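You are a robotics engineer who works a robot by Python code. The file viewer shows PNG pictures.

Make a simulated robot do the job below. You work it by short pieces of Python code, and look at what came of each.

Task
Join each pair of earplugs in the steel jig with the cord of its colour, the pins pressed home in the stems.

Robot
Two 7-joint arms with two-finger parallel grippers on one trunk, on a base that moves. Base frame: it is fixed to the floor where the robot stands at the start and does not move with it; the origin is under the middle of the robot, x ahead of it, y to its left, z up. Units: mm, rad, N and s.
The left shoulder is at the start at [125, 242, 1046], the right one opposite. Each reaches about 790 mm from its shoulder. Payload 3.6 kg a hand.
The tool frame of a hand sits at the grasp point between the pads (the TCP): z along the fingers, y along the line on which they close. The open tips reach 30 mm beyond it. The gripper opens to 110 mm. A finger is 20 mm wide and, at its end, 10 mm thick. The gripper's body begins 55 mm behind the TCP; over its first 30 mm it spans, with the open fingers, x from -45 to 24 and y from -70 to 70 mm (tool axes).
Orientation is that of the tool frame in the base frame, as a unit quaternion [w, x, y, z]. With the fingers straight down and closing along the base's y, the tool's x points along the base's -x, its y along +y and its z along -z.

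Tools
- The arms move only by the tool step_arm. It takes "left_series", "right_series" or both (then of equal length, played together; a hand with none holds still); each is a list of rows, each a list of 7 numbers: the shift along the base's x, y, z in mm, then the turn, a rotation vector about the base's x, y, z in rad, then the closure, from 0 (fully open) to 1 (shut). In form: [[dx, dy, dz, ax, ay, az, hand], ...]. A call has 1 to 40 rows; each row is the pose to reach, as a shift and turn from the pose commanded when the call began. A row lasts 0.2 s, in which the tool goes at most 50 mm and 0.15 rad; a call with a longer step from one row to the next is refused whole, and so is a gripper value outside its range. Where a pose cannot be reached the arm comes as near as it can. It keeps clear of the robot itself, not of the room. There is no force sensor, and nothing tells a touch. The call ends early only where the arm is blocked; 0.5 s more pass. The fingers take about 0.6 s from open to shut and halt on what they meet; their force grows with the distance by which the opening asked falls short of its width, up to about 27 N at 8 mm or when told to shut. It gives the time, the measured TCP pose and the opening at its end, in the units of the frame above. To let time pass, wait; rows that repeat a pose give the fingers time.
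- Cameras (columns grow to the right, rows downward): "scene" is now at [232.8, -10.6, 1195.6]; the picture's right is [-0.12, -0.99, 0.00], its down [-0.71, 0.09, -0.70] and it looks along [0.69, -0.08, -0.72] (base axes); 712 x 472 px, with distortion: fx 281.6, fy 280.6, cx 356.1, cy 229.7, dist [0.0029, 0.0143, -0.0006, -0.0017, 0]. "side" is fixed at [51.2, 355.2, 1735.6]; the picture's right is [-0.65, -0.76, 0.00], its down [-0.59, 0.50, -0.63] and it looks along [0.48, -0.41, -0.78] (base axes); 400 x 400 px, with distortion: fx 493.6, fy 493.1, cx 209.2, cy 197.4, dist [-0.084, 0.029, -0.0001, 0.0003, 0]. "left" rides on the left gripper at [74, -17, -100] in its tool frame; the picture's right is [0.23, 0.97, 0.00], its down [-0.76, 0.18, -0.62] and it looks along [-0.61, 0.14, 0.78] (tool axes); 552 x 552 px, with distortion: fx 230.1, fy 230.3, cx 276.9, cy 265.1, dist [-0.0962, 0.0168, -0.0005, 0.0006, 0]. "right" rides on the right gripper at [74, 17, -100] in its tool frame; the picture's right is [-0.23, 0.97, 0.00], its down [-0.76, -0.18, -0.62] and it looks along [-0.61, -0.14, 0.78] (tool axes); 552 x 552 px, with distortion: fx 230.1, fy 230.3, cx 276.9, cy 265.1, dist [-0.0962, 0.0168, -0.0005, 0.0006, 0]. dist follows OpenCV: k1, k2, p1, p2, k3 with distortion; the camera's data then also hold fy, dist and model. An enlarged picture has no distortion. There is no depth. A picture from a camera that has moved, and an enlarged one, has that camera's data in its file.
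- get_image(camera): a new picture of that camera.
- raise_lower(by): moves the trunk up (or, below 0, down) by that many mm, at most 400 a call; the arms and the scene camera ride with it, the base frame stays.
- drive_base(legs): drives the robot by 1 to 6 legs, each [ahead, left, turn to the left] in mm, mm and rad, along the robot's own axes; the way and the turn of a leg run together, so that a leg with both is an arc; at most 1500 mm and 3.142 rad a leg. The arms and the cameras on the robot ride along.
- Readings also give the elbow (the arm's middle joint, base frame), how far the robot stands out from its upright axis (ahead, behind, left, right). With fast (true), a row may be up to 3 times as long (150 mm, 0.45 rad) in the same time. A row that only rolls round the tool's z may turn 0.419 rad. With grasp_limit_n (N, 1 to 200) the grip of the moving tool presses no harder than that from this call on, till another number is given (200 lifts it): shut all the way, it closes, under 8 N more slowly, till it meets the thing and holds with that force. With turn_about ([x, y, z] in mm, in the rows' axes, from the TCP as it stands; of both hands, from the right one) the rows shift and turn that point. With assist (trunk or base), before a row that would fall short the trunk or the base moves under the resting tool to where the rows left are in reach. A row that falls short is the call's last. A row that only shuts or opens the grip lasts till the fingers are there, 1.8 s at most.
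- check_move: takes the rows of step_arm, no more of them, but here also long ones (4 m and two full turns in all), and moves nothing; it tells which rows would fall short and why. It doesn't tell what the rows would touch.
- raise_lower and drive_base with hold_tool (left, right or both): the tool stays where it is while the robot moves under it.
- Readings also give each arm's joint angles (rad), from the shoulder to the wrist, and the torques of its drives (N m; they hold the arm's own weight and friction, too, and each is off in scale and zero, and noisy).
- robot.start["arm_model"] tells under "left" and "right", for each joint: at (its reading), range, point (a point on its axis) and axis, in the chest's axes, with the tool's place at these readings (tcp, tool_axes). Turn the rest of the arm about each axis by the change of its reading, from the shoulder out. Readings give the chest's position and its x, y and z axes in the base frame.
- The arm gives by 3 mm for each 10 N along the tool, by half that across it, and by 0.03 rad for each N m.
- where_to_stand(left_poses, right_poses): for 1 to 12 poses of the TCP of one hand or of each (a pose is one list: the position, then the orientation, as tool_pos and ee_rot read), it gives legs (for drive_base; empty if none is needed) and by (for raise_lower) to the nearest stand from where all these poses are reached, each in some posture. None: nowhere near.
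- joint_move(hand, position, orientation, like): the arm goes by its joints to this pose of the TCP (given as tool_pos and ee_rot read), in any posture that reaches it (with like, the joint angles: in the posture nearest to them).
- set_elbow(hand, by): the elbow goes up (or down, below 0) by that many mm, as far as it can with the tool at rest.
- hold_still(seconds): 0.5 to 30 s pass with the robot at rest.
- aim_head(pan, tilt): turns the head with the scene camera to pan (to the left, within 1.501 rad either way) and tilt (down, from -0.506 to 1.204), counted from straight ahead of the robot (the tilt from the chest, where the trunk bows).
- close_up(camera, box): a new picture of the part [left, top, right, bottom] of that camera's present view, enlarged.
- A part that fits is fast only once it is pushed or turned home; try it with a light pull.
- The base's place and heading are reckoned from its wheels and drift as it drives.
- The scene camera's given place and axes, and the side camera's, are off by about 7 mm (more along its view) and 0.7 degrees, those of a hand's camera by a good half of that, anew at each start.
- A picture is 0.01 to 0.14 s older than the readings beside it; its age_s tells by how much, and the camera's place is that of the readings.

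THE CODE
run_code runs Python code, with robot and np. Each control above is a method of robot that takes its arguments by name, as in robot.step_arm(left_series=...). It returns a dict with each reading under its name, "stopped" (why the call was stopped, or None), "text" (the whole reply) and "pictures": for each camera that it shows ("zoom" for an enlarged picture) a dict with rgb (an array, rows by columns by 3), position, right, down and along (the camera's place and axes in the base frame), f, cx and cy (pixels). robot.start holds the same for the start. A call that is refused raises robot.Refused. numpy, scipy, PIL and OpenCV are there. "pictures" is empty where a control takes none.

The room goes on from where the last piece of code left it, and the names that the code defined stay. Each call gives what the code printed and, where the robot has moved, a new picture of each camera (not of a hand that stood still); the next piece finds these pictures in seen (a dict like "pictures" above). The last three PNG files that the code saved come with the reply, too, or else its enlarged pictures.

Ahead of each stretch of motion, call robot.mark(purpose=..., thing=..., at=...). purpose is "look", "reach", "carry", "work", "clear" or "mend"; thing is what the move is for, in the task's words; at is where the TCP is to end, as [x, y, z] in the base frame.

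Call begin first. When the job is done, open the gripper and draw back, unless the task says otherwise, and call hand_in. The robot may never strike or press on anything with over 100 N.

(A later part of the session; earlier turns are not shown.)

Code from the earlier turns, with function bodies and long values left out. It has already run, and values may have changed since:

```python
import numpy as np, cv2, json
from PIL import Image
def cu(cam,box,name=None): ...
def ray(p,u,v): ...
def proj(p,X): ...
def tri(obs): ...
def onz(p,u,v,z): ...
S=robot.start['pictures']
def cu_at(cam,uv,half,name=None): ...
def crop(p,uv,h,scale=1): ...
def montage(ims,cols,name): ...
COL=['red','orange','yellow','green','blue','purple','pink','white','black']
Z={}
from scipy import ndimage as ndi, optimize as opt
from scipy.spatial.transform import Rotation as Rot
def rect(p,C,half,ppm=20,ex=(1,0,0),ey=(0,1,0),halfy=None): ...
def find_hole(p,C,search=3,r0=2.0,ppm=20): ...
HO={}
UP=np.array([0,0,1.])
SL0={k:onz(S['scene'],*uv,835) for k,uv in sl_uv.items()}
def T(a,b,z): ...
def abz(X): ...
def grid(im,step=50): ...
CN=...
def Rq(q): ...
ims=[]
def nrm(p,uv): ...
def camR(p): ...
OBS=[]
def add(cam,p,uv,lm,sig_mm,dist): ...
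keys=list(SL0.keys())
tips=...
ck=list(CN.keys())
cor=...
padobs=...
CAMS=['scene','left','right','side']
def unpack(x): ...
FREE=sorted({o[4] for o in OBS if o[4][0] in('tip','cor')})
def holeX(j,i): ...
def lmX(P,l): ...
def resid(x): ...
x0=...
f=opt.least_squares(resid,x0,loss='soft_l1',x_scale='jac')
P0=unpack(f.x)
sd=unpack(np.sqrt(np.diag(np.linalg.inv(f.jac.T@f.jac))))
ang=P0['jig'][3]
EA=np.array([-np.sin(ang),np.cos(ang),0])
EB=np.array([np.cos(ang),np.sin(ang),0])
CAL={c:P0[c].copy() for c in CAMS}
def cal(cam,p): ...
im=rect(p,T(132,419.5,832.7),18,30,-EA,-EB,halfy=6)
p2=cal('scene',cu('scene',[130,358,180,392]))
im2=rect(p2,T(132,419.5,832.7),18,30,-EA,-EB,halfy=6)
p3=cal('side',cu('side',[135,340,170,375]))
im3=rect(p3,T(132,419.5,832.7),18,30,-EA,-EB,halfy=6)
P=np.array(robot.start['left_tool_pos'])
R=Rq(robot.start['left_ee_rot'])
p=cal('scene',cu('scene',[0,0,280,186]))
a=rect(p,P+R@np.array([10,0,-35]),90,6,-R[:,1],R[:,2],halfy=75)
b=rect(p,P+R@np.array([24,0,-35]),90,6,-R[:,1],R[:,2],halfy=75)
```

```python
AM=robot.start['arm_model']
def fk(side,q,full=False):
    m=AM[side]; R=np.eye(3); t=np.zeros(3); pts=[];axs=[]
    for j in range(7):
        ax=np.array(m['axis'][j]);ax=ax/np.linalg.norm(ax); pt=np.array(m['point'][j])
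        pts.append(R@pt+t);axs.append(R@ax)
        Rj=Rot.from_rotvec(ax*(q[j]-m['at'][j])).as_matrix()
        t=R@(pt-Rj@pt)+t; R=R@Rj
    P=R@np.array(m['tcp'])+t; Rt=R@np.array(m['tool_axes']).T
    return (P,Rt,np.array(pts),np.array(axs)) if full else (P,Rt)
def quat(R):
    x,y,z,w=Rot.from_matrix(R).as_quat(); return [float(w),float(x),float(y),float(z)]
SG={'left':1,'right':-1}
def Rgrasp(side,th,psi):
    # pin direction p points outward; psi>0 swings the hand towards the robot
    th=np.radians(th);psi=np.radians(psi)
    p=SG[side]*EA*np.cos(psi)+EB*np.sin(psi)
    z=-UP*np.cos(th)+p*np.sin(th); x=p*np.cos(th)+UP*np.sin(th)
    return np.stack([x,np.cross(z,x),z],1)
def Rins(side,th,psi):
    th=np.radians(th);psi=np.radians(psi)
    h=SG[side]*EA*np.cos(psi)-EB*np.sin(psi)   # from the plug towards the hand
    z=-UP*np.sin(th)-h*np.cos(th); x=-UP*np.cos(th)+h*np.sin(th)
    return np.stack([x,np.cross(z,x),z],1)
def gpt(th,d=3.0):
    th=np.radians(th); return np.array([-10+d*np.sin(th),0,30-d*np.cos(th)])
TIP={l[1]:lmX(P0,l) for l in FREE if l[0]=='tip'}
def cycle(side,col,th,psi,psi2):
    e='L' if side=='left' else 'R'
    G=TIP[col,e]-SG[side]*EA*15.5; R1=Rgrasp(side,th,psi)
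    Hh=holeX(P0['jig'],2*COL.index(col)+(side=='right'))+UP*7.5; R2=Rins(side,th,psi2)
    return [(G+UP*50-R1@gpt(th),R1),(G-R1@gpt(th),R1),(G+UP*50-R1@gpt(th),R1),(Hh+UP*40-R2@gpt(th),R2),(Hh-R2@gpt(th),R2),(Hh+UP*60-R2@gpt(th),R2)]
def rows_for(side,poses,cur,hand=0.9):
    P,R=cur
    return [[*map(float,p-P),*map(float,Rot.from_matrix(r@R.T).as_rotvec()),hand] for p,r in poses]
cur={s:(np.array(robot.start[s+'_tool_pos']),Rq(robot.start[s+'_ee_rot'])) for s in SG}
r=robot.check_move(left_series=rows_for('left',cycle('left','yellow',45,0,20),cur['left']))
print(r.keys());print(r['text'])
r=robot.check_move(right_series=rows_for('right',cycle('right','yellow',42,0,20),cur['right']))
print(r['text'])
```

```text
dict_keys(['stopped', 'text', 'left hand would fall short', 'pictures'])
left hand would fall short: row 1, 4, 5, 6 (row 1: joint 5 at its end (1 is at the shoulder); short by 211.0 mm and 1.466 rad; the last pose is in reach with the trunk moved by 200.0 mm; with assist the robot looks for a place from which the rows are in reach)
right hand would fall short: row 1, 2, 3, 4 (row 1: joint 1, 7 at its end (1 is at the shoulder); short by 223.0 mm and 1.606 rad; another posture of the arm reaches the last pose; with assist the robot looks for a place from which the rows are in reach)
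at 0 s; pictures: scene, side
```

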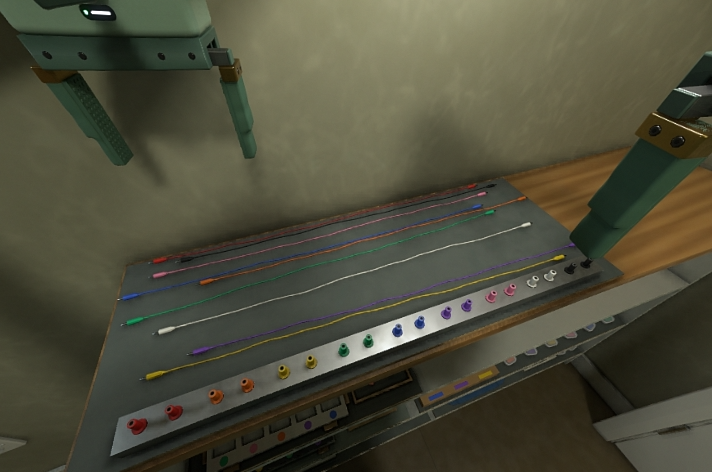

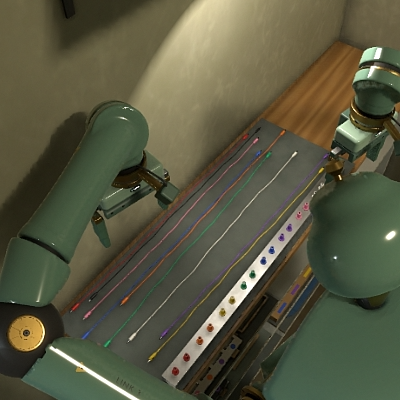

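```python
def wrap(a): return (a+np.pi)%(2*np.pi)-np.pi
LO={s:np.array(AM[s]['range'])[:,0] for s in SG};HI={s:np.array(AM[s]['range'])[:,1] for s in SG}
def rod(ax,a):
    K=np.array([[0,-ax[2],ax[1]],[ax[2],0,-ax[0]],[-ax[1],ax[0],0]]);return np.eye(3)+np.sin(a)*K+(1-np.cos(a))*K@K
AX={s:np.array(AM[s]['axis'])/np.linalg.norm(AM[s]['axis'],axis=1,keepdims=True) for s in SG}
PT={s:np.array(AM[s]['point']) for s in SG}; AT={s:np.array(AM[s]['at']) for s in SG}
def fk(side,q):
    R=np.eye(3); t=np.zeros(3); pts=np.zeros((7,3));axs=np.zeros((7,3))
    for j in range(7):
        ax=AX[side][j];pt=PT[side][j]
        pts[j]=R@pt+t;axs[j]=R@ax
        Rj=rod(ax,q[j]-AT[side][j]); t=R@(pt-Rj@pt)+t; R=R@Rj
    return R@np.array(AM[side]['tcp'])+t, R@np.array(AM[side]['tool_axes']).T, pts, axs
def rv(R):
    return Rot.from_matrix(R).as_rotvec()
def ik(side,P,R,q,iters=60,center=0.0,lim=True):
    q=np.array(q,float); mid=(LO[side]+HI[side])/2; hr=(HI[side]-LO[side])/2
    for it in range(iters):
        p,r,pts,axs=fk(side,q)
        e=np.concatenate([(P-p)/300,rv(R@r.T)])
        J=np.concatenate([np.cross(axs,p-pts).T/300,axs.T])
        Ji=J.T@np.linalg.inv(J@J.T+1e-4*np.eye(6))
        dq=Ji@e
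        if center and it<iters-4:
            u=(q-mid)/hr; g=-center*u**7/hr
            dq=dq+(np.eye(7)-Ji@J)@g
        n=np.abs(dq).max()
        if n>0.4: dq*=0.4/n
        q=q+dq
        if lim: q=np.clip(q,LO[side],HI[side])
        if n<1e-4: break
    p,r,pts,axs=fk(side,q)
    return q,np.linalg.norm(P-p),np.linalg.norm(rv(R@r.T))
CH0=(np.array(robot.start['chest position']),np.array(robot.start['chest axes']).T)
def chest(a,b,head,bow=17.14,z=1051.2,x=104.3):
    Rz=Rot.from_euler('z',head).as_matrix()
    return T(a,b,z)+Rz@np.array([x,0,0]), Rz@Rot.from_euler('y',np.radians(bow)).as_matrix()
rng=np.random.default_rng(0)
def allsol(side,P,R,ch,n=24):
    Pc=ch[1].T@(P-ch[0]);Rc=ch[1].T@R; out=[]
    for k in range(n):
        q0=rng.uniform(LO[side],HI[side]); q0[:4]=AT[side][:4]*[0.6,1,0.5,1]+rng.normal(0,0.5,4)
        q,ep,er=ik(side,Pc,Rc,q0,80,center=1.0)
        if ep<1 and er<0.01 and not any(np.abs(q-o).max()<0.4 for o in out): out.append(q)
    return out
def show(side,q,ch):
    p,r,pts,axs=fk(side,q); m=np.minimum(q-LO[side],HI[side]-q)
    return f"{q} margin {m.min():.2f}(j{m.argmin()+1}) elbow {abz(ch[0]+ch[1]@pts[3]).round()}"
import time;t0=time.time()
for name,ch in (('here',CH0),('centre',chest(-175,0,ang)),('centre high',chest(-175,0,ang,0,1200,0))):
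    print('=====',name)
    for side in ('left',):
        for col,th,psi in (('yellow',45,0),('red',50,35)):
            c=cycle(side,col,th,psi,20)
            for nm,(P,R) in (('grasp',c[1]),('ins',c[4])):
                print(side,col,nm)
                for q in allsol(side,P,R,ch): print('   ',show(side,q,ch))
print(time.time()-t0)
```

```text
===== here
left yellow grasp
    [ 2.19  0.37 -2.09  2.14 -2.13  2.32  2.6 ] margin 0.37(j4) elbow [ 231.  476. 1126.]
    [ 2.3   0.3  -2.2   2.14  2.64 -2.1   0.98] margin 0.22(j5) elbow [ 214.  466. 1158.]
left yellow ins
left red grasp
    [ 2.13  0.49 -2.12  1.89  2.02 -2.3   0.24] margin 0.45(j3) elbow [ 270.  475. 1106.]
    [ 0.77 -0.22 -0.2   1.89 -0.09 -2.51 -1.36] margin 0.18(j2) elbow [100. 316. 788.]
    [ 2.29  0.39 -2.33  1.89 -2.51  2.02  1.93] margin 0.24(j3) elbow [ 243.  468. 1149.]
    [ 0.77 -0.22 -0.2   1.89  1.07  2.5  -0.2 ] margin 0.18(j2) elbow [ 99. 316. 788.]
    [ 1.86  0.59 -1.78  1.89  2.78  2.86  1.1 ] margin 0.00(j6) elbow [ 294.  475. 1037.]
left red ins
===== centre
left yellow grasp
    [ 2.3   0.61 -2.25  2.25  2.38 -2.28  0.77] margin 0.27(j4) elbow [ 226.  375. 1141.]
    [ 2.31  0.59 -2.27  2.25 -2.39  2.25  2.28] margin 0.27(j4) elbow [ 223.  375. 1145.]
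left yellow ins
left red grasp
    [ 1.94  0.73 -1.87  1.88  1.6  -2.23 -0.22] margin 0.63(j6) elbow [ 254.  374. 1054.]
    [ 0.81 -0.04 -0.14  1.88  1.55  2.3  -0.15] margin 0.36(j2) elbow [ 50. 301. 789.]
    [ 1.46  0.73 -1.26  1.88  2.45  2.68  0.67] margin 0.19(j6) elbow [254. 357. 954.]
    [ 0.81 -0.03 -0.14  1.88  0.1  -2.31 -1.6 ] margin 0.37(j2) elbow [ 52. 302. 789.]
    [ 2.28  0.56 -2.34  1.87 -2.67  1.82  1.75] margin 0.19(j5) elbow [ 216.  383. 1137.]
left red ins
    [ 1.65  1.92 -1.46  2.39  2.42 -1.15 -0.64] margin 0.12(j4) elbow [ 370.   45. 1066.]
    [-0.4   1.07  0.9   2.39  2.4  -1.7  -0.22] margin 0.12(j4) elbow [352.  54. 936.]
    [ 2.36 -0.18  2.    2.39 -1.08 -2.1  -2.54] margin 0.12(j4) elbow [  36.  403. 1183.]
    [ 0.24  2.48 -0.69  2.39 -2.63 -0.67 -2.12] margin 0.09(j2) elbow [ 274.  160. 1278.]
    [ 0.83  2.08 -0.88  2.39 -0.89  0.8   1.64] margin 0.12(j4) elbow [ 351.   72. 1168.]
    [-0.35  1.05  0.87  2.39 -1.81  1.75  1.87] margin 0.12(j4) elbow [349.  57. 927.]
    [ 1.29  1.96 -1.19  2.39 -1.2   1.01  1.82] margin 0.12(j4) elbow [ 366.   51. 1105.]
===== centre high
left yellow grasp
    [ 1.39  0.52 -2.    1.61  1.9  -2.26  0.46] margin 0.57(j3) elbow [ 199.  296. 1137.]
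    [ 1.57  0.42 -2.28  1.61 -2.51  1.97  2.22] margin 0.29(j3) elbow [ 174.  313. 1181.]
    [ 0.31 -0.16 -0.1   1.61  1.24  2.44  0.44] margin 0.24(j2) elbow [ 14. 142. 917.]
    [ 0.31 -0.16 -0.1   1.61 -0.03 -2.44 -0.83] margin 0.24(j2) elbow [ 14. 142. 917.]
left yellow ins
    [ 0.01  0.61 -0.18  2.11  1.64 -1.58 -0.26] margin 0.41(j4) elbow [242.  51. 942.]
    [ 1.26  1.17 -1.86  2.11  1.59 -0.45 -0.32] margin 0.41(j4) elbow [ 344.  156. 1147.]
    [ 0.23  0.99 -0.61  2.11  1.61 -1.07 -0.29] margin 0.41(j4) elbow [ 318.   85. 1025.]
    [ 0.07 -0.15  0.34  2.11  2.7   2.68  0.79] margin 0.16(j5) elbow [ 29.  70. 893.]
    [ 0.48  1.12 -0.94  2.11 -1.98  0.85  2.39] margin 0.41(j4) elbow [ 337.  108. 1068.]
    [ 0.58  1.14 -1.07  2.11  1.6  -0.79 -0.31] margin 0.41(j4) elbow [ 340.  115. 1081.]
left red grasp
    [ 0.66  0.06 -0.31  1.07  2.06  1.64  0.74] margin 0.46(j2) elbow [ 76. 234. 972.]
    [ 1.09  0.41 -1.45  1.07  0.87 -1.74 -0.78] margin 0.81(j2) elbow [ 164.  285. 1066.]
    [ 0.73  0.19 -0.57  1.07  0.18 -1.74 -1.23] margin 0.59(j2) elbow [109. 243. 985.]
    [ 0.89  0.35 -1.03  1.07  0.58 -1.79 -0.97] margin 0.75(j2) elbow [ 149.  264. 1023.]
    [ 1.48  0.3  -2.28  1.07 -2.62  1.43  1.75] margin 0.25(j5) elbow [ 137.  321. 1153.]
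left red ins
    [ 0.09  1.32 -0.46  1.92 -1.61  1.03  1.82] margin 0.59(j4) elbow [ 366.   53. 1112.]
    [ 1.62 -0.19  2.2   1.92 -0.6  -2.05 -2.33] margin 0.21(j2) elbow [  30.  330. 1199.]
    [-0.1   0.89  0.06  1.92  1.97 -1.61 -0.53] margin 0.59(j4) elbow [ 310.   28. 1003.]
    [ 0.47  1.41 -0.93  1.92  2.16 -0.88 -0.87] margin 0.59(j4) elbow [ 371.   68. 1144.]
    [ 0.05  1.3  -0.4   1.92  2.07 -1.06 -0.76] margin 0.59(j4) elbow [ 364.   51. 1106.]
    [ 0.7   1.43 -1.19  1.92 -1.39  0.83  1.8 ] margin 0.59(j4) elbow [ 372.   73. 1154.]
    [ 1.68 -0.15  2.27  1.92  1.18  1.93 -0.52] margin 0.26(j2) elbow [  44.  331. 1216.]
    [ 0.84  1.44 -1.34  1.92  2.2  -0.81 -0.93] margin 0.59(j4) elbow [ 372.   75. 1159.]
    [-1.06  1.87  0.35  1.92  2.61 -0.53 -1.35] margin 0.09(j1) elbow [ 362.  120. 1226.]
21.102473735809326
at 0 s; pictures: none, as the robot has not moved
```

```python
ORDER=['yellow','purple','white','green','orange','blue','pink','black','red']
PLAN={'yellow':(42,0),'purple':(42,0),'white':(45,0),'green':(45,0),'orange':(45,0),'blue':(45,0),'pink':(50,12),'black':(50,27),'red':(50,38)}
def interp(A,B,n):
    w=rv(B[1]@A[1].T)
    return [(A[0]+(B[0]-A[0])*t,Rot.from_rotvec(w*t).as_matrix()@A[1]) for t in np.arange(1,n+1)/n]
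def simulate(side,ch,q,psi2=20,verbose=False,order=ORDER):
    p,r,_,_=fk(side,q); prev=(ch[0]+ch[1]@p,ch[1]@r); worst=9;wh=None;bad=0
    for col in order:
        c=cycle(side,col,*PLAN[col],psi2)
        for nm,pose in (('grasp',c[1]),('ins',c[4])):
            for P,R in interp(prev,pose,5):
                q,ep,er=ik(side,ch[1].T@(P-ch[0]),ch[1].T@R,q,14,center=0.7)
            prev=pose; m=np.minimum(q-LO[side],HI[side]-q)
            if ep>1 or er>0.01: bad+=1
            if m.min()<worst: worst=m.min();wh=(col,nm,m.argmin()+1)
            if verbose: print(col,nm,show(side,q,ch),round(ep,1))
    return bad,round(worst,2),wh
t0=time.time()
for nm,a,hd in (('here',-1,0),('turn',-1,ang),('centre',-175,ang)):
    for z in (1100,1200,1300):
        ch=chest(a,1,hd,0,z,0)
        print(nm,z,[simulate(s,ch,AT[s]) for s in SG])
print(time.time()-t0)
for s in SG:
    L=[]
    for col in ('yellow','orange','black','red'):
        c=cycle(s,col,*PLAN[col],20); L+=[[*map(float,c[k][0]),*quat(c[k][1])] for k in (1,4)]
    if s=='left': LL=L
print(robot.where_to_stand(left_poses=LL,right_poses=L)['text'])
```

```text
here 1100 [(1, np.float64(0.0), ('black', 'ins', np.int64(2))), (15, np.float64(0.0), ('yellow', 'grasp', np.int64(3)))]
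here 1200 [(1, np.float64(0.0), ('black', 'ins', np.int64(2))), (14, np.float64(0.0), ('yellow', 'grasp', np.int64(3)))]
here 1300 [(9, np.float64(0.0), ('white', 'ins', np.int64(2))), (10, np.float64(0.0), ('yellow', 'grasp', np.int64(3)))]
turn 1100 [(9, np.float64(0.0), ('white', 'ins', np.int64(2))), (15, np.float64(0.0), ('yellow', 'grasp', np.int64(3)))]
turn 1200 [(9, np.float64(0.0), ('white', 'ins', np.int64(2))), (14, np.float64(0.0), ('yellow', 'grasp', np.int64(3)))]
turn 1300 [(14, np.float64(0.0), ('white', 'grasp', np.int64(2))), (15, np.float64(0.0), ('yellow', 'grasp', np.int64(3)))]
centre 1100 [(0, np.float64(0.2), ('black', 'ins', np.int64(2))), (12, np.float64(0.0), ('yellow', 'grasp', np.int64(3)))]
centre 1200 [(0, np.float64(0.19), ('black', 'ins', np.int64(2))), (12, np.float64(0.0), ('yellow', 'grasp', np.int64(3)))]
centre 1300 [(10, np.float64(0.0), ('orange', 'ins', np.int64(7))), (10, np.float64(0.0), ('yellow', 'grasp', np.int64(3)))]
22.148844242095947
legs: [[75.0, -150.0, 0.0], [0.0, 0.0, 0.262]]
by: 100.0
at 0 s; pictures: scene, side
```

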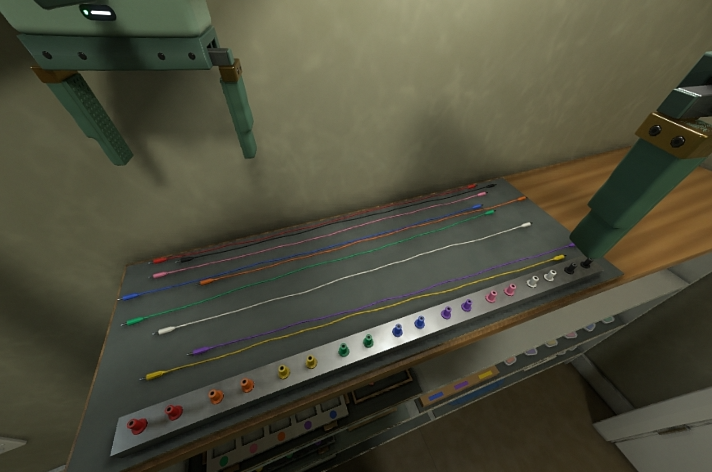

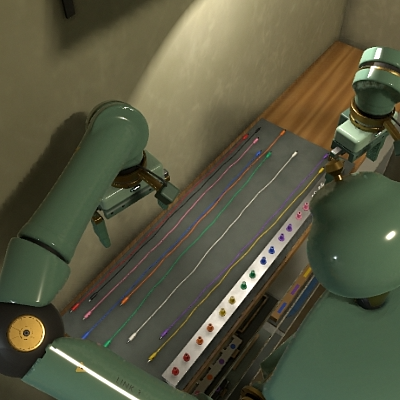

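```python
ch=chest(-175,1,ang,0,1170,0)
c=cycle('right','yellow',42,0,20)
sols=allsol('right',*c[1],ch)
for q in sols: print(show('right',q,ch))
print(simulate('left',ch,AT['left'],verbose=True))
for q in sols:
    print(q,simulate('right',ch,q))
```

```text
[ 1.5   0.59 -2.04  1.8   1.99 -2.26  0.54] margin 0.52(j3) elbow [-568.  293. 1138.]
[ 1.66  0.5  -2.26  1.8  -2.49  2.01  2.26] margin 0.30(j3) elbow [-546.  306. 1176.]
[ 0.27 -0.24 -0.06  1.8   1.09  2.53  0.21] margin 0.17(j2) elbow [-342.  128.  885.]
[ 0.27 -0.24 -0.06  1.8  -0.04 -2.53 -0.92] margin 0.17(j2) elbow [-342.  128.  885.]
yellow grasp [ 1.48  0.57 -2.01  1.7   1.96 -2.24  0.44] margin 0.56(j3) elbow [ 214.  295. 1134.] 0.0
yellow ins [ 0.81  1.23 -1.28  2.16  1.68 -0.66 -0.35] margin 0.36(j4) elbow [ 351.  121. 1085.] 0.0
purple grasp [ 1.48  0.42 -2.    1.59  2.04 -2.27  0.49] margin 0.57(j3) elbow [ 171.  313. 1130.] 0.0
purple ins [ 0.82  0.54 -1.3   2.07  1.06 -1.05  0.5 ] margin 0.44(j4) elbow [203. 232. 983.] 0.0
white grasp [ 1.43  0.44 -1.94  1.4   1.92 -2.26  0.29] margin 0.60(j6) elbow [ 176.  310. 1119.] 0.0
white ins [ 0.94  0.07 -1.42  1.71  1.   -1.16  0.69] margin 0.47(j2) elbow [ 58. 276. 989.] 0.0
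green grasp [ 1.38  0.49 -1.85  1.27  1.78 -2.21  0.09] margin 0.65(j6) elbow [ 188.  302. 1107.] 0.0
green ins [ 0.82  1.   -1.26  2.2   1.36 -0.87  0.12] margin 0.32(j4) elbow [ 313.  168. 1045.] 0.0
orange grasp [ 1.34  0.17 -1.8   0.89  1.8  -2.23  0.02] margin 0.57(j2) elbow [  90.  323. 1092.] 0.0
orange ins [ 0.75  1.38 -1.2   2.08  2.01 -0.74 -0.67] margin 0.43(j4) elbow [ 368.   88. 1114.] 0.0
blue grasp [ 1.3   0.39 -1.68  0.96  1.59 -2.14 -0.17] margin 0.72(j6) elbow [ 158.  308. 1086.] 0.0
blue ins [ 0.79  0.75 -1.23  2.16  1.21 -1.05  0.36] margin 0.35(j4) elbow [ 258.  203. 1002.] 0.0
pink grasp [ 1.29  0.29 -1.73  0.92  1.42 -2.05 -0.32] margin 0.69(j2) elbow [ 128.  314. 1080.] 0.0
pink ins [ 0.92  0.25 -1.36  1.89  1.14 -1.31  0.68] margin 0.63(j4) elbow [115. 271. 989.] 0.0
black grasp [ 1.28  0.31 -1.71  1.05  1.24 -1.93 -0.49] margin 0.71(j2) elbow [ 133.  312. 1078.] 0.0
black ins [ 1.03 -0.21 -1.47  1.39  1.1  -1.19  0.7 ] margin 0.19(j2) elbow [ -26.  279. 1019.] 0.0
red grasp [ 1.26  0.48 -1.68  1.21  1.05 -1.73 -0.72] margin 0.88(j3) elbow [ 186.  295. 1078.] 0.0
red ins [ 0.75  1.48 -1.16  1.97  2.21 -0.89 -0.84] margin 0.54(j4) elbow [ 375.   66. 1137.] 0.0
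(0, np.float64(0.19), ('black', 'ins', np.int64(2)))
[ 1.5   0.59 -2.04  1.8   1.99 -2.26  0.54] (0, np.float64(0.2), ('red', 'ins', np.int64(2)))
[ 1.66  0.5  -2.26  1.8  -2.49  2.01  2.26] (2, np.float64(0.0), ('yellow', 'ins', np.int64(5)))
[ 0.27 -0.24 -0.06  1.8   1.09  2.53  0.21] (4, np.float64(0.0), ('yellow', 'ins', np.int64(5)))
[ 0.27 -0.24 -0.06  1.8  -0.04 -2.53 -0.92] (0, np.float64(0.17), ('yellow', 'grasp', np.int64(2)))
at 0 s; pictures: none, as the robot has not moved
```

```python
Sc={c:cal(c,S[c]) for c in CAMS}
print('corner',abz(onz(Sc['side'],339,41,818.5)))
for uv in [(0,235),(150,148),(152,152),(160,195),(128,165)]: print('right cam floor',uv,abz(onz(Sc['right'],*uv,0)))
for uv in [(595,424),(712,405),(640,471),(575,362),(618,410)]: print('scene floor',uv,abz(onz(Sc['scene'],*uv,0)))
Image.fromarray(grid(np.clip(rect(Sc['right'],T(-400,100,0),800,0.6,-EA,-EB,halfy=600)*1.8,0,255).astype(np.uint8),60)).save('a.png')
p=cu('right',[230,0,530,160]); Image.fromarray(np.clip(p['rgb']*2.2,0,255).astype(np.uint8)).save('b.png')
p=cu('scene',[400,260,712,472]); Image.fromarray(np.clip(p['rgb']*2.2,0,255).astype(np.uint8)).save('c.png')
```

```text
corner [-1021.81   623.36   818.5 ]
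right cam floor (0, 235) [-2287.52    16.55     0.  ]
right cam floor (150, 148) [-932.66  136.94    0.  ]
right cam floor (152, 152) [-936.75  156.12    0.  ]
right cam floor (160, 195) [-1055.15   347.17     0.  ]
right cam floor (128, 165) [-1096.12   142.36     0.  ]
scene floor (595, 424) [-928.02  152.45    0.  ]
scene floor (712, 405) [-1370.47    72.2      0.  ]
scene floor (640, 471) [-945.91   22.74    0.  ]
scene floor (575, 362) [-1044.25   329.84     0.  ]
scene floor (618, 410) [-1044.25   157.56     0.  ]
at 0 s; pictures: a.png, b.png, c.png
```

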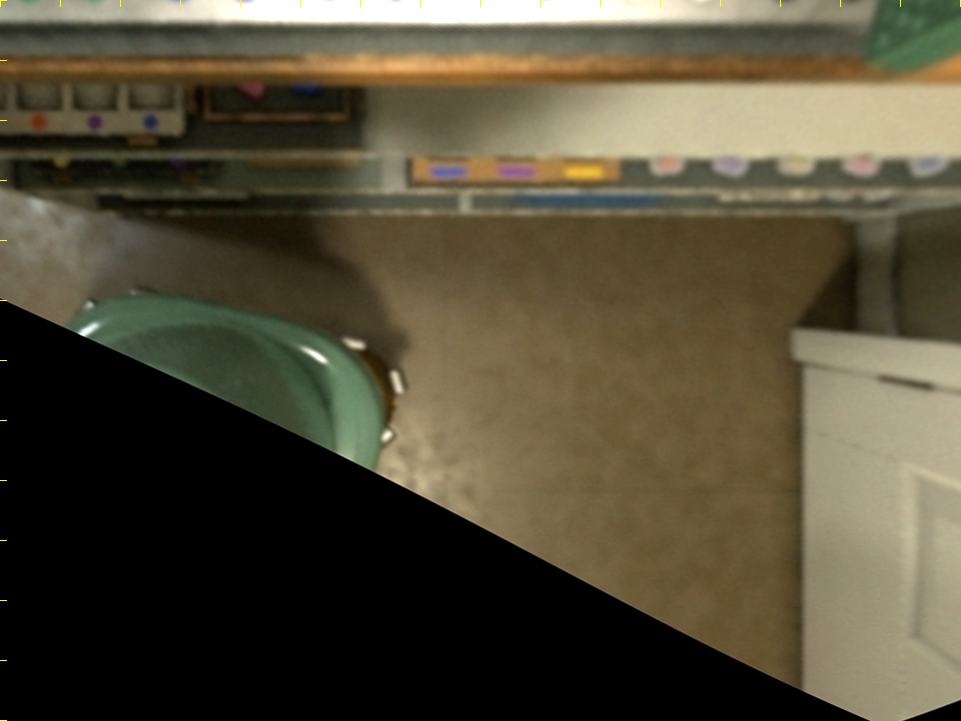

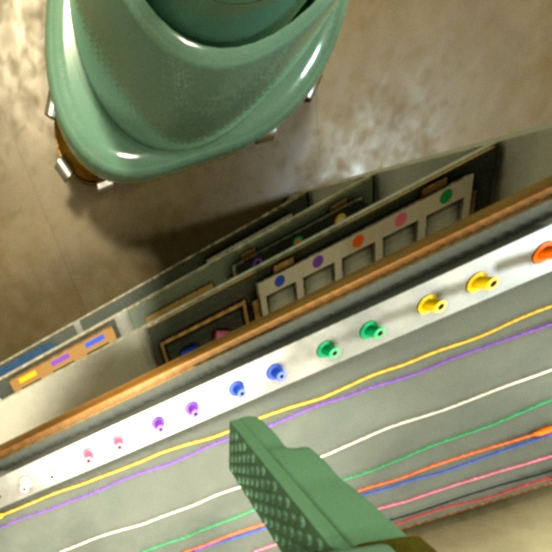

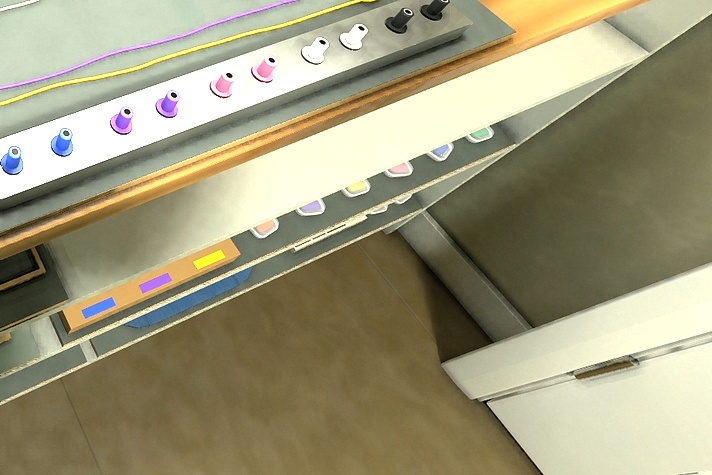

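```python
def onb(p,u,v,b):
    d=ray(p,u,v); return p['position']+d*(b-p['position']@EB)/(d@EB)
for uv in [(68,18),(63,0),(60,50),(150,5),(115,101),(200,0),(0,0)]: print(uv,abz(onb(Sc['side'],*uv,632)),abz(onb(Sc['side'],*uv,530)))
print('wrist',abz(CH0[0]+CH0[1]@PT['left'][5]),abz(Sc['side']['position']))
p=cu('side',[0,0,200,200]); Image.fromarray(cv2.resize(np.clip(p['rgb']*1.6,0,255).astype(np.uint8),(800,800))).save('b.png')
```

```text
(68, 18) [ -20.91  632.   1380.52] [  51.76  530.   1452.07]
(63, 0) [ -19.77  632.   1407.02] [  52.67  530.   1473.18]
(60, 50) [   3.99  632.   1344.41] [  71.59  530.   1423.3 ]
(150, 5) [-177.88  632.   1326.2 ] [ -73.32  530.   1408.79]
(115, 101) [ -73.68  632.   1201.87] [   9.71  530.   1309.72]
(200, 0) [-305.28  632.   1277.3 ] [-174.83  530.   1369.82]
(0, 0) [  65.03  632.   1446.4 ] [ 120.23  530.   1504.56]
wrist [  16.67  527.42 1262.53] [ 336.72  130.01 1732.65]
at 0 s; pictures: b.png
```

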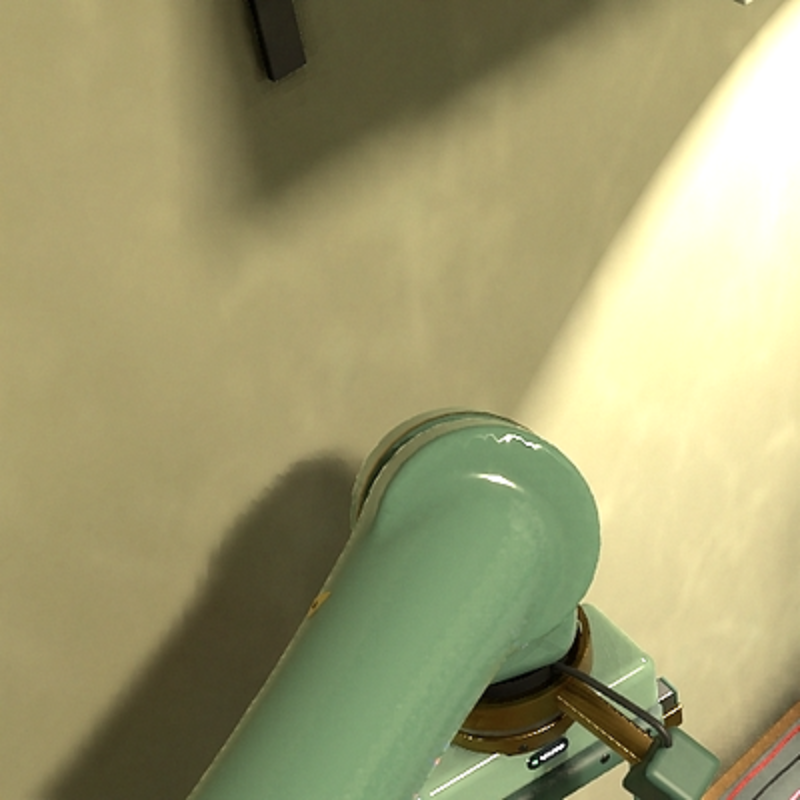

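```python
robot.mark(purpose='reach',thing='yellow cord (stand square to the bench)',at=[512.7,132.5,1072.5])
r=robot.raise_lower(by=125,hold_tool='both'); print(r['text'])
```

```text
time: 2.6
left_tool_pos: [512.2, 131.5, 1070.5]
left_ee_rot: [-0.001, -0.002, 1.0, 0.001]
left_width: 110.0
left_joint angles: [2.04, 0.517, -1.728, 1.611, 2.452, -1.899, 1.681]
left_joint torques: [17.03, -0.85, 7.14, -1.89, -0.02, 0.01, -0.02]
left_elbow: [349.3, 370.4, 1256.8]
right_tool_pos: [340.7, -231.1, 1084.6]
right_ee_rot: [-0.001, 0.0, 1.0, -0.001]
right_width: 110.2
right_joint angles: [1.936, 1.054, -1.396, 2.358, -2.0, 2.168, -2.557]
right_joint torques: [9.37, -0.43, 5.2, -1.64, 0.12, 0.14, -0.02]
right_elbow: [250.5, -499.1, 1215.4]
trunk travel left (down, up): [-290.0, 474.0]
robot x, y, heading: [1.5, -1.1, -0.004]
stands out: [567.0, 270.0, 439.0, 564.0]
chest position: [56.6, -0.2, 1176.9]
chest axes: [[0.9876, 0.0, -0.1568], [0.0, 1.0, 0.0001], [0.1568, -0.0001, 0.9876]]
head pan, tilt: [-0.122, 0.799]
at 3 s; pictures: scene, side
```

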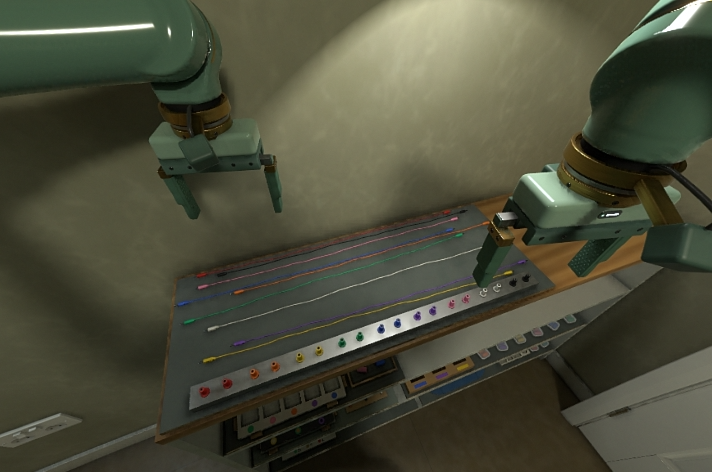

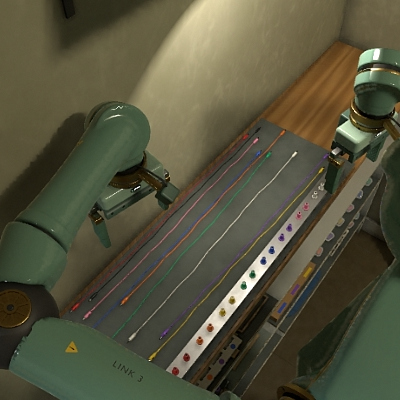

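```python
st=r
qL=np.array(r['left_joint angles'])
for b in (0,-25,-50):
    ch=chest(-175,b,ang,9.02,1177,55.1)
    print(b,simulate('left',ch,qL),simulate('right',ch,[1.5,0.59,-2.04,1.8,1.99,-2.26,0.54]))
a=rect(cal('right',Z['right',('yellow','R')]),T(-475,398,830.3),45,12,-EA,-EB,halfy=25)
b=rect(cal('scene',Z['scene',('yellow','R')]),T(-475,398,830.3),45,12,-EA,-EB,halfy=25)
montage([grid(a,60),grid(b,60)],1,'a.png')
```

```text
0 (0, np.float64(0.14), ('green', 'ins', np.int64(4))) (0, np.float64(0.16), ('pink', 'ins', np.int64(4)))
-25 (0, np.float64(0.2), ('black', 'ins', np.int64(2))) (0, np.float64(0.21), ('red', 'ins', np.int64(2)))
-50 (0, np.float64(0.2), ('black', 'ins', np.int64(2))) (0, np.float64(0.2), ('red', 'ins', np.int64(2)))
at 3 s; pictures: a.png
```

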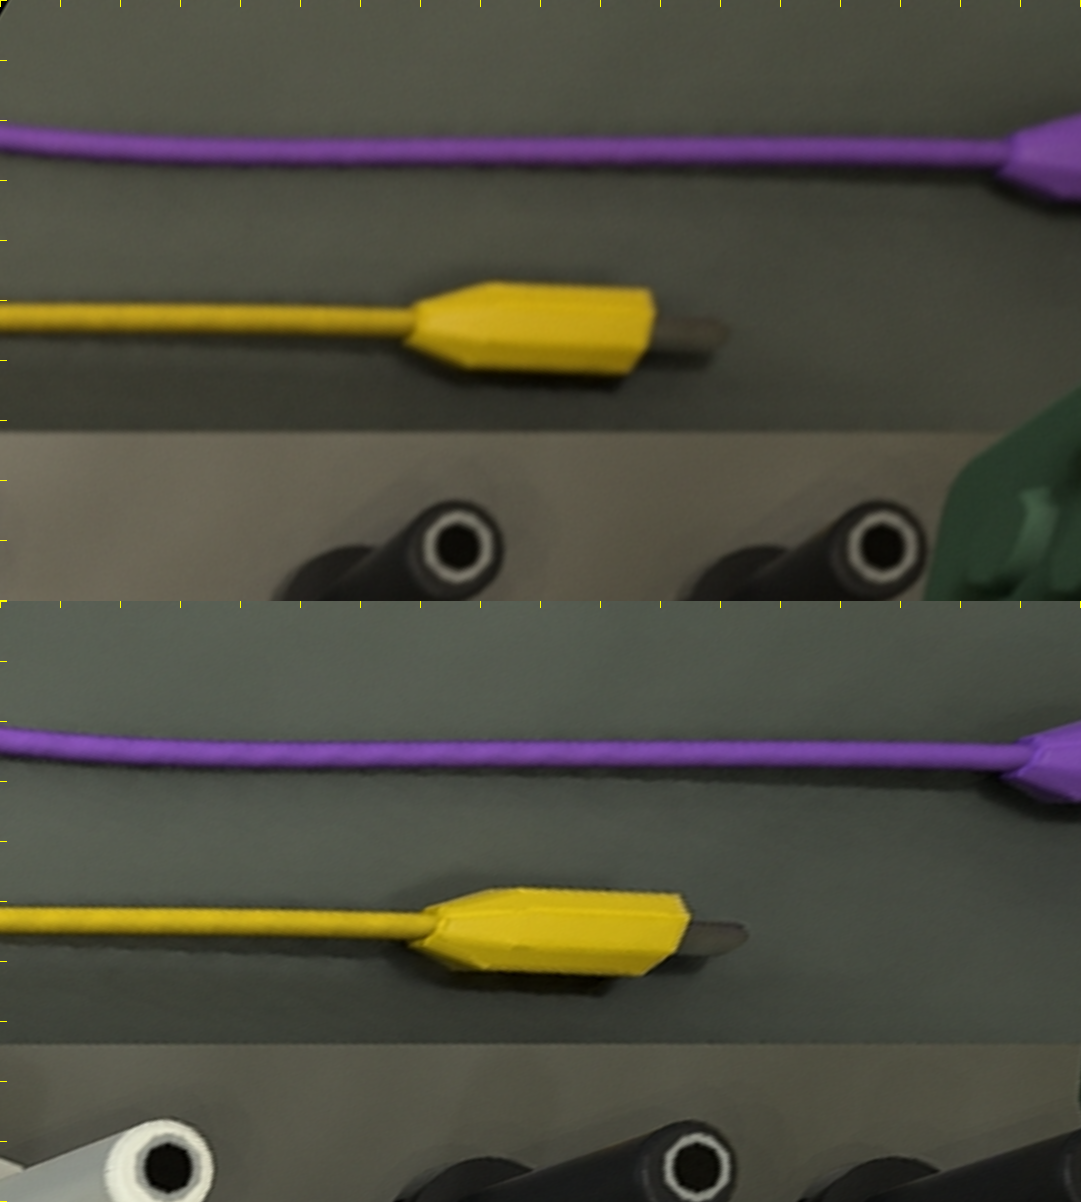

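```python
robot.mark(purpose='reach',thing='yellow cord (stand square to the bench)',at=[474,62,1070])
r=robot.drive_base(legs=[[-16.7,-176.5,0.2236]]); print(r['text']); st=r
```

```text
time: 4.6
left_tool_pos: [475.0, 64.9, 1071.7]
left_ee_rot: [-0.001, -0.112, 0.994, 0.0]
left_width: 110.0
left_joint angles: [2.04, 0.518, -1.728, 1.611, 2.452, -1.899, 1.681]
left_joint torques: [16.47, -1.32, 6.91, -2.59, -0.03, 0.05, 0.03]
left_elbow: [263.1, 264.1, 1254.8]
right_tool_pos: [387.4, -325.7, 1084.4]
right_ee_rot: [-0.001, -0.111, 0.994, 0.0]
right_width: 110.2
right_joint angles: [1.937, 1.054, -1.395, 2.36, -1.998, 2.171, -2.557]
right_joint torques: [9.25, -0.65, 5.36, -1.8, 0.06, 0.0, -0.05]
right_elbow: [357.3, -606.6, 1213.6]
trunk travel left (down, up): [-290.0, 473.0]
robot x, y, heading: [0.7, -175.6, 0.225]
stands out: [568.0, 292.0, 439.0, 564.0]
chest position: [59.8, -163.6, 1176.3]
chest axes: [[0.9633, 0.2175, -0.1574], [-0.2201, 0.9755, 0.0007], [0.1537, 0.034, 0.9875]]
head pan, tilt: [-0.122, 0.799]
at 5 s; pictures: scene, right, left, side
```

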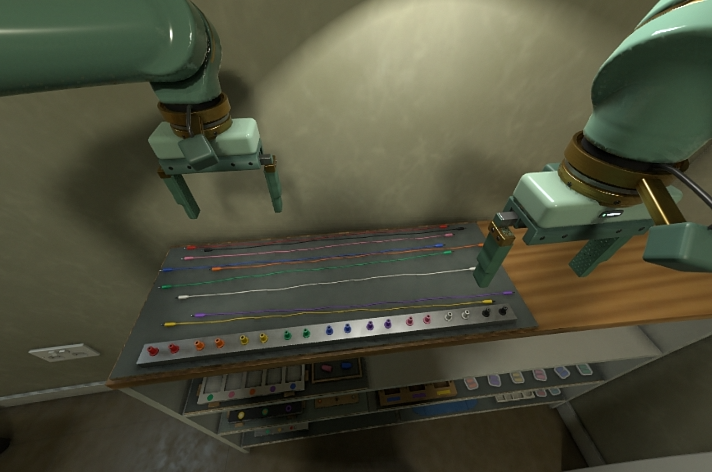

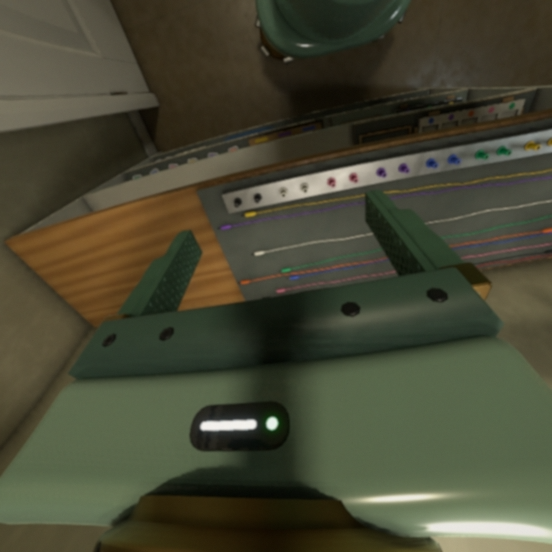

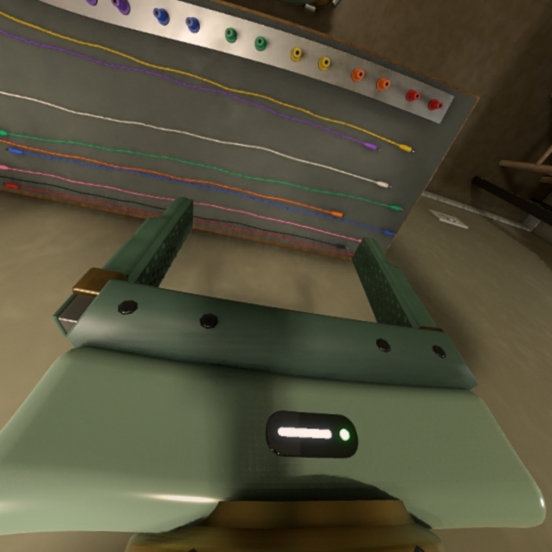

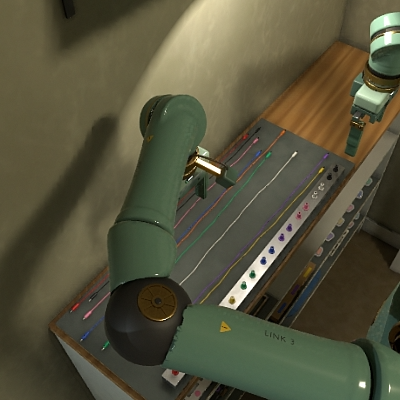

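```python
from scipy.spatial import ConvexHull
SIZE={'scene':(712,472),'side':(400,400),'left':(552,552),'right':(552,552)}
PROF=[(0,3.2),(-13.2,3.2),(-18.5,1.5)]
def basis(d):
    d=np.array(d)/np.linalg.norm(d); u=np.cross(d,[0,0,1.]) if abs(d[2])<0.9 else np.cross(d,[1.,0,0]); u/=np.linalg.norm(u); return d,u,np.cross(d,u)
def revpts(F,d,prof,n=32):
    d,u,v=basis(d); an=np.arange(n)*2*np.pi/n
    return np.concatenate([F+s*d+r*(np.cos(an)[:,None]*u+np.sin(an)[:,None]*v) for s,r in prof])
def hull(p,F,d,prof=PROF):
    uv=proj(p,revpts(F,d,prof)); return uv[ConvexHull(uv).vertices]
PINP=[(0,1.3),(6.7,1.3),(7.6,0.75),(8.0,0.15)]
def draw_sleeve(im,p,F,d,col=(0,255,255),M=None):
    for prof in (PROF,PINP):
        h=hull(p,F,d,prof)
        if M is not None: h=h@M[:,:2].T+M[:,2]
        cv2.polylines(im,[np.int32(h*16)],True,col,1,cv2.LINE_AA,4)
def alpha(p,col,F,d):
    im=cv2.GaussianBlur(p['rgb'].astype(np.float32),(0,0),0.8)
    R,G,B=im[...,0],im[...,1],im[...,2]
    a={'red':R-G,'orange':R-B,'yellow':G-B,'green':G-R,'blue':B-R,'purple':B-G,'pink':R-G,'white':R,'black':-G}[col]
    return a
def sd_poly(h,pts):
    # signed distance to convex polygon (ccw or cw), positive outside
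    e=np.roll(h,-1,0)-h; n=np.stack([e[:,1],-e[:,0]],1); n/=np.linalg.norm(n,axis=1,keepdims=True)+1e-9
    n*=np.sign(((h-h.mean(0))*n).sum(1))[:,None]
    return ((pts[:,None]-h[None])*n[None]).sum(2).max(1)
def edge_pts(p,a,F,d,rng_px,n=90):
    h=hull(p,F,d); e=np.roll(h,-1,0)-h; L=np.linalg.norm(e,axis=1); cs=np.r_[0,np.cumsum(L)]
    t=(np.arange(n)+0.5)/n*cs[-1]; k=np.searchsorted(cs,t)-1
    P=h[k]+e[k]*((t-cs[k])/L[k])[:,None]; N=np.stack([e[k,1],-e[k,0]],1)/L[k][:,None]; N*=np.sign(((P-h.mean(0))*N).sum(1))[:,None]
    ppm=p['f']/((F-p['position'])@p['along'])
    keep=np.linalg.norm(P-proj(p,F-19.0*np.array(d)),axis=1)>2.0*ppm
    s=np.arange(-rng_px,rng_px+.01,0.25)
    pr=ndi.map_coordinates(a,[P[:,1:]+N[:,1:]*s,P[:,:1]+N[:,:1]*s],order=1,mode='nearest')
    g=-ndi.gaussian_filter1d(pr,3,axis=1,order=1); j=g.argmax(1); gm=g.max(1)
    keep&=(gm>0.25*np.median(gm))&(j>0)&(j<len(s)-1)
    return (P+N*s[j][:,None])[keep],ppm
def fit_sleeve(p,col,F,d,search=3.0,ex=None,ey=None,fit_yaw=True):
    F=np.array(F,float); d=np.array(d,float)
    if ex is None: ex=d/np.linalg.norm(d); ey=np.cross(UP,ex); ey/=np.linalg.norm(ey)
    a=alpha(p,col,F,d); ppm=p['f']/((F-p['position'])@p['along'])
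    # coarse template search in the picture
    h=hull(p,F,d); m=np.zeros(a.shape,np.uint8); cv2.fillPoly(m,[np.int32(h)],1)
    k=int(max(2,1.2*ppm)); ring=cv2.dilate(m,cv2.getStructuringElement(cv2.MORPH_ELLIPSE,(2*k+1,2*k+1)))-m
    if m.sum()<30: return None
    Tm=(m/m.sum()-ring/ring.sum()).astype(np.float32); ys,xs=np.nonzero(ring); y0,y1,x0,x1=ys.min(),ys.max()+1,xs.min(),xs.max()+1
    s=int(search*ppm)+1; ap=cv2.copyMakeBorder(a,s,s,s,s,cv2.BORDER_REPLICATE)
    sc=cv2.matchTemplate(ap[y0:y1+2*s,x0:x1+2*s],Tm[y0:y1,x0:x1],cv2.TM_CCORR); j,i=np.unravel_index(sc.argmax(),sc.shape)
    C=F-8*d; J=np.stack([proj(p,C+ex)-proj(p,C),proj(p,C+ey)-proj(p,C)],1)
    x=np.r_[np.linalg.solve(J,[i-s,j-s]),0,0]
    def pose(x):
        dd=d*np.cos(x[2])+ey*np.sin(x[2]); return C+x[0]*ex+x[1]*ey+8*dd,dd
    for rg in (1.2,0.7,0.5):
        pts,_=edge_pts(p,a,*pose(x),max(2.5,rg*ppm))
        if len(pts)<15: return None
        f=opt.least_squares(lambda x:np.r_[(sd_poly(hull(p,*pose(x)),pts)/ppm-x[3])/0.1,x[3]/0.1,x[2]/(1 if fit_yaw else 1e-4)],x,loss='cauchy',diff_step=None,x_scale=[1,1,0.1,0.1]); x=f.x
    Fn,dn=pose(x)
    return dict(F=Fn,d=dn,C=Fn-8*dn,uv=proj(p,Fn-8*dn),inl=int((np.abs(f.fun[:-2])<2).sum()),bias=x[3],shift=x[:3],score=float(sc.max()))
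def vis_sleeve(p,F,d,size=260,mm=18,gain=1.0):
    c=proj(p,F-5*np.array(d)); ppm=p['f']/((F-p['position'])@p['along']); s=size/(2*mm*ppm)
    M=np.array([[s,0,size/2-s*c[0]],[0,s,size/2-s*c[1]]])
    im=cv2.warpAffine(np.clip(p['rgb']*gain,0,255).astype(np.uint8),M,(size,size),flags=cv2.INTER_CUBIC); draw_sleeve(im,p,F,d,M=M); return im
def view(cam): return robot.get_image(camera=cam)['pictures'][cam]
def inview(cam,p,X,m=12):
    c=(np.array(X)-p['position']); 
    if c@p['along']<20 or np.hypot(c@p['right'],c@p['down'])>1.9*(c@p['along']): return False
    u,v=proj(p,X); W,H=SIZE[cam]; return m<u<W-m and m<v<H-m
def zoom_at(cam,pv,X,half=None):
    half=half or {'scene':33,'side':28,'left':38,'right':38}[cam]
    return cu_at(cam,proj(cal(cam,pv),X),half)
# sleeves: centre C (8 mm behind the front face) and direction
SLV={k:dict(C=TIP[k]-EA*(1 if k[1]=='L' else -1)*16,d=EA*(1 if k[1]=='L' else -1)) for k in TIP}
SH=[]  # shots: cam, epoch, pos, R, list of (landmark, xy, sigma)
def newshot(cam,p,ep): 
    s=dict(cam=cam,ep=ep,pos=np.array(p['position']),R=camR(p),obs=[]); SH.append(s); return s
for cam in CAMS:
    s=newshot(cam,S[cam],0)
    for o in OBS:
        if o[0]==cam and o[4][0] in('hole','cor','pad'): s['obs'].append((o[4],o[3],o[5]))
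    ims=[]
    for k,v in SLV.items():
        p=cal(cam,Z[cam,k]); uv=proj(p,v['C'])
        if not(60<uv[0]<p['rgb'].shape[1]-60 and 40<uv[1]<p['rgb'].shape[0]-40): continue
        f=fit_sleeve(p,k[0],v['C']+8*v['d'],v['d'],search=1.5)
        ok=f is not None and f['inl']>=55 and np.abs(f['shift'][:2]).max()<1.2
        if f: print(cam,k,f['shift'],f['inl'],round(f['bias'],2),ok)
        if ok:
            s['obs'].append((('slv',k),nrm(p,f['uv']),0.15/np.linalg.norm(v['C']-p['position']))); ims.append(vis_sleeve(p,f['F'],f['d'],200))
            v.setdefault('ds',[]).append(f['d'])
    montage(ims,6,cam+'.png')
```

```text
scene ('black', 'L') [-0.44  0.95 -0.01] 74 0.28 True
scene ('black', 'R') [-1.42 -0.95  0.02] 72 0.32 False
scene ('blue', 'L') [-0.11  0.15 -0.01] 81 -0.01 True
scene ('blue', 'R') [-0.21  0.1   0.  ] 76 -0.18 True
scene ('green', 'L') [-0.01 -0.47  0.02] 78 -0.16 True
scene ('green', 'R') [-0.32 -0.64  0.04] 78 -0.17 True
scene ('orange', 'L') [ 0.14 -0.21 -0.01] 81 -0.22 True
scene ('orange', 'R') [-0.17  0.09  0.01] 77 -0.18 True
scene ('pink', 'L') [-0.02  0.08 -0.  ] 82 0.02 True
scene ('pink', 'R') [-0.35 -0.11  0.02] 78 -0.1 True
scene ('purple', 'L') [ 0.    0.44 -0.04] 82 -0.14 True
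scene ('purple', 'R') [ 0.08  0.83 -0.05] 45 -0.14 False
scene ('red', 'L') [-0.12  0.26 -0.01] 82 -0.01 True
scene ('red', 'R') [ 0.05  0.31 -0.01] 76 -0.25 True
scene ('white', 'L') [ 0.13 -0.16 -0.01] 81 -0.17 True
scene ('white', 'R') [-0.43 -0.12  0.01] 76 -0.14 True
scene ('yellow', 'L') [-0.12  0.54 -0.04] 83 -0.14 True
scene ('yellow', 'R') [-0.37  0.52 -0.04] 79 -0.17 True
left ('black', 'L') [-0.08  0.28  0.  ] 66 -0.08 True
left ('blue', 'L') [ 0.04  0.14 -0.  ] 81 -0.1 True
left ('green', 'L') [-0.04 -0.36  0.04] 81 -0.09 True
left ('orange', 'L') [-0.05  0.09  0.  ] 82 -0.09 True
left ('pink', 'L') [0.05 0.12 0.  ] 81 -0.1 True
left ('purple', 'L') [-0.13  0.41 -0.04] 81 0.03 True
left ('red', 'L') [ 0.    0.15 -0.  ] 81 -0.13 True
left ('red', 'R') [ 0.21 -0.15  0.  ] 80 -0.15 True
left ('white', 'L') [-0.06 -0.08 -0.  ] 81 0.08 True
left ('yellow', 'L') [-0.18  0.41 -0.04] 79 0.03 True
right ('black', 'L') [-0.55  0.86 -0.02] 70 0.23 True
right ('black', 'R') [1.51 1.76 0.04] 41 -0.21 False
right ('blue', 'R') [-0.05 -0.1   0.01] 44 -0.21 False
right ('green', 'R') [-0.14 -0.59  0.04] 81 -0.15 True
right ('orange', 'L') [ 0.13 -0.36 -0.  ] 81 -0.16 True
right ('orange', 'R') [-0.46 -1.98 -0.09] 31 -0.17 False
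right ('pink', 'R') [-2.56 -1.97  0.03] 30 0.09 False
right ('purple', 'R') [-0.19  0.78 -0.04] 80 -0.1 True
right ('red', 'R') [2.91 0.94 0.01] 33 0.17 False
right ('white', 'R') [-0.1  -0.17  0.01] 81 -0.13 True
right ('yellow', 'R') [-0.07  0.57 -0.04] 81 -0.12 True
side ('black', 'L') [ 0.06 -0.06  0.  ] 76 -0.03 True
side ('black', 'R') [-0.37 -0.17  0.  ] 75 -0.02 True
side ('blue', 'L') [ 0.08 -0.02 -0.  ] 68 -0.13 True
side ('blue', 'R') [-0.12  0.01 -0.  ] 80 -0.17 True
side ('green', 'L') [-2.97 -0.52  0.04] 59 -0.19 False
side ('green', 'R') [-0.2  -0.69  0.03] 80 -0.2 True
side ('orange', 'L') [-0.05 -0.03 -0.  ] 77 -0.13 True
side ('orange', 'R') [-0.09 -0.02 -0.  ] 79 -0.19 True
side ('pink', 'L') [ 0.02 -0.14  0.  ] 79 -0.13 True
side ('pink', 'R') [-0.14 -0.02  0.  ] 79 -0.15 True
side ('purple', 'L') [ 0.14  0.4  -0.04] 81 -0.12 True
side ('purple', 'R') [-0.26  0.96 -0.04] 79 -0.15 True
side ('red', 'L') [-0.2  -0.18 -0.  ] 79 -0.14 True
side ('red', 'R') [ 0.04  0.18 -0.  ] 80 -0.17 True
side ('white', 'L') [ 0.16 -0.12 -0.  ] 77 -0.13 True
side ('white', 'R') [-0.16 -0.13 -0.  ] 79 -0.17 True
side ('yellow', 'L') [ 0.1   0.49 -0.04] 79 -0.12 True
side ('yellow', 'R') [-0.15  0.63 -0.05] 79 -0.17 True
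at 5 s; pictures: left.png, right.png, side.png
```

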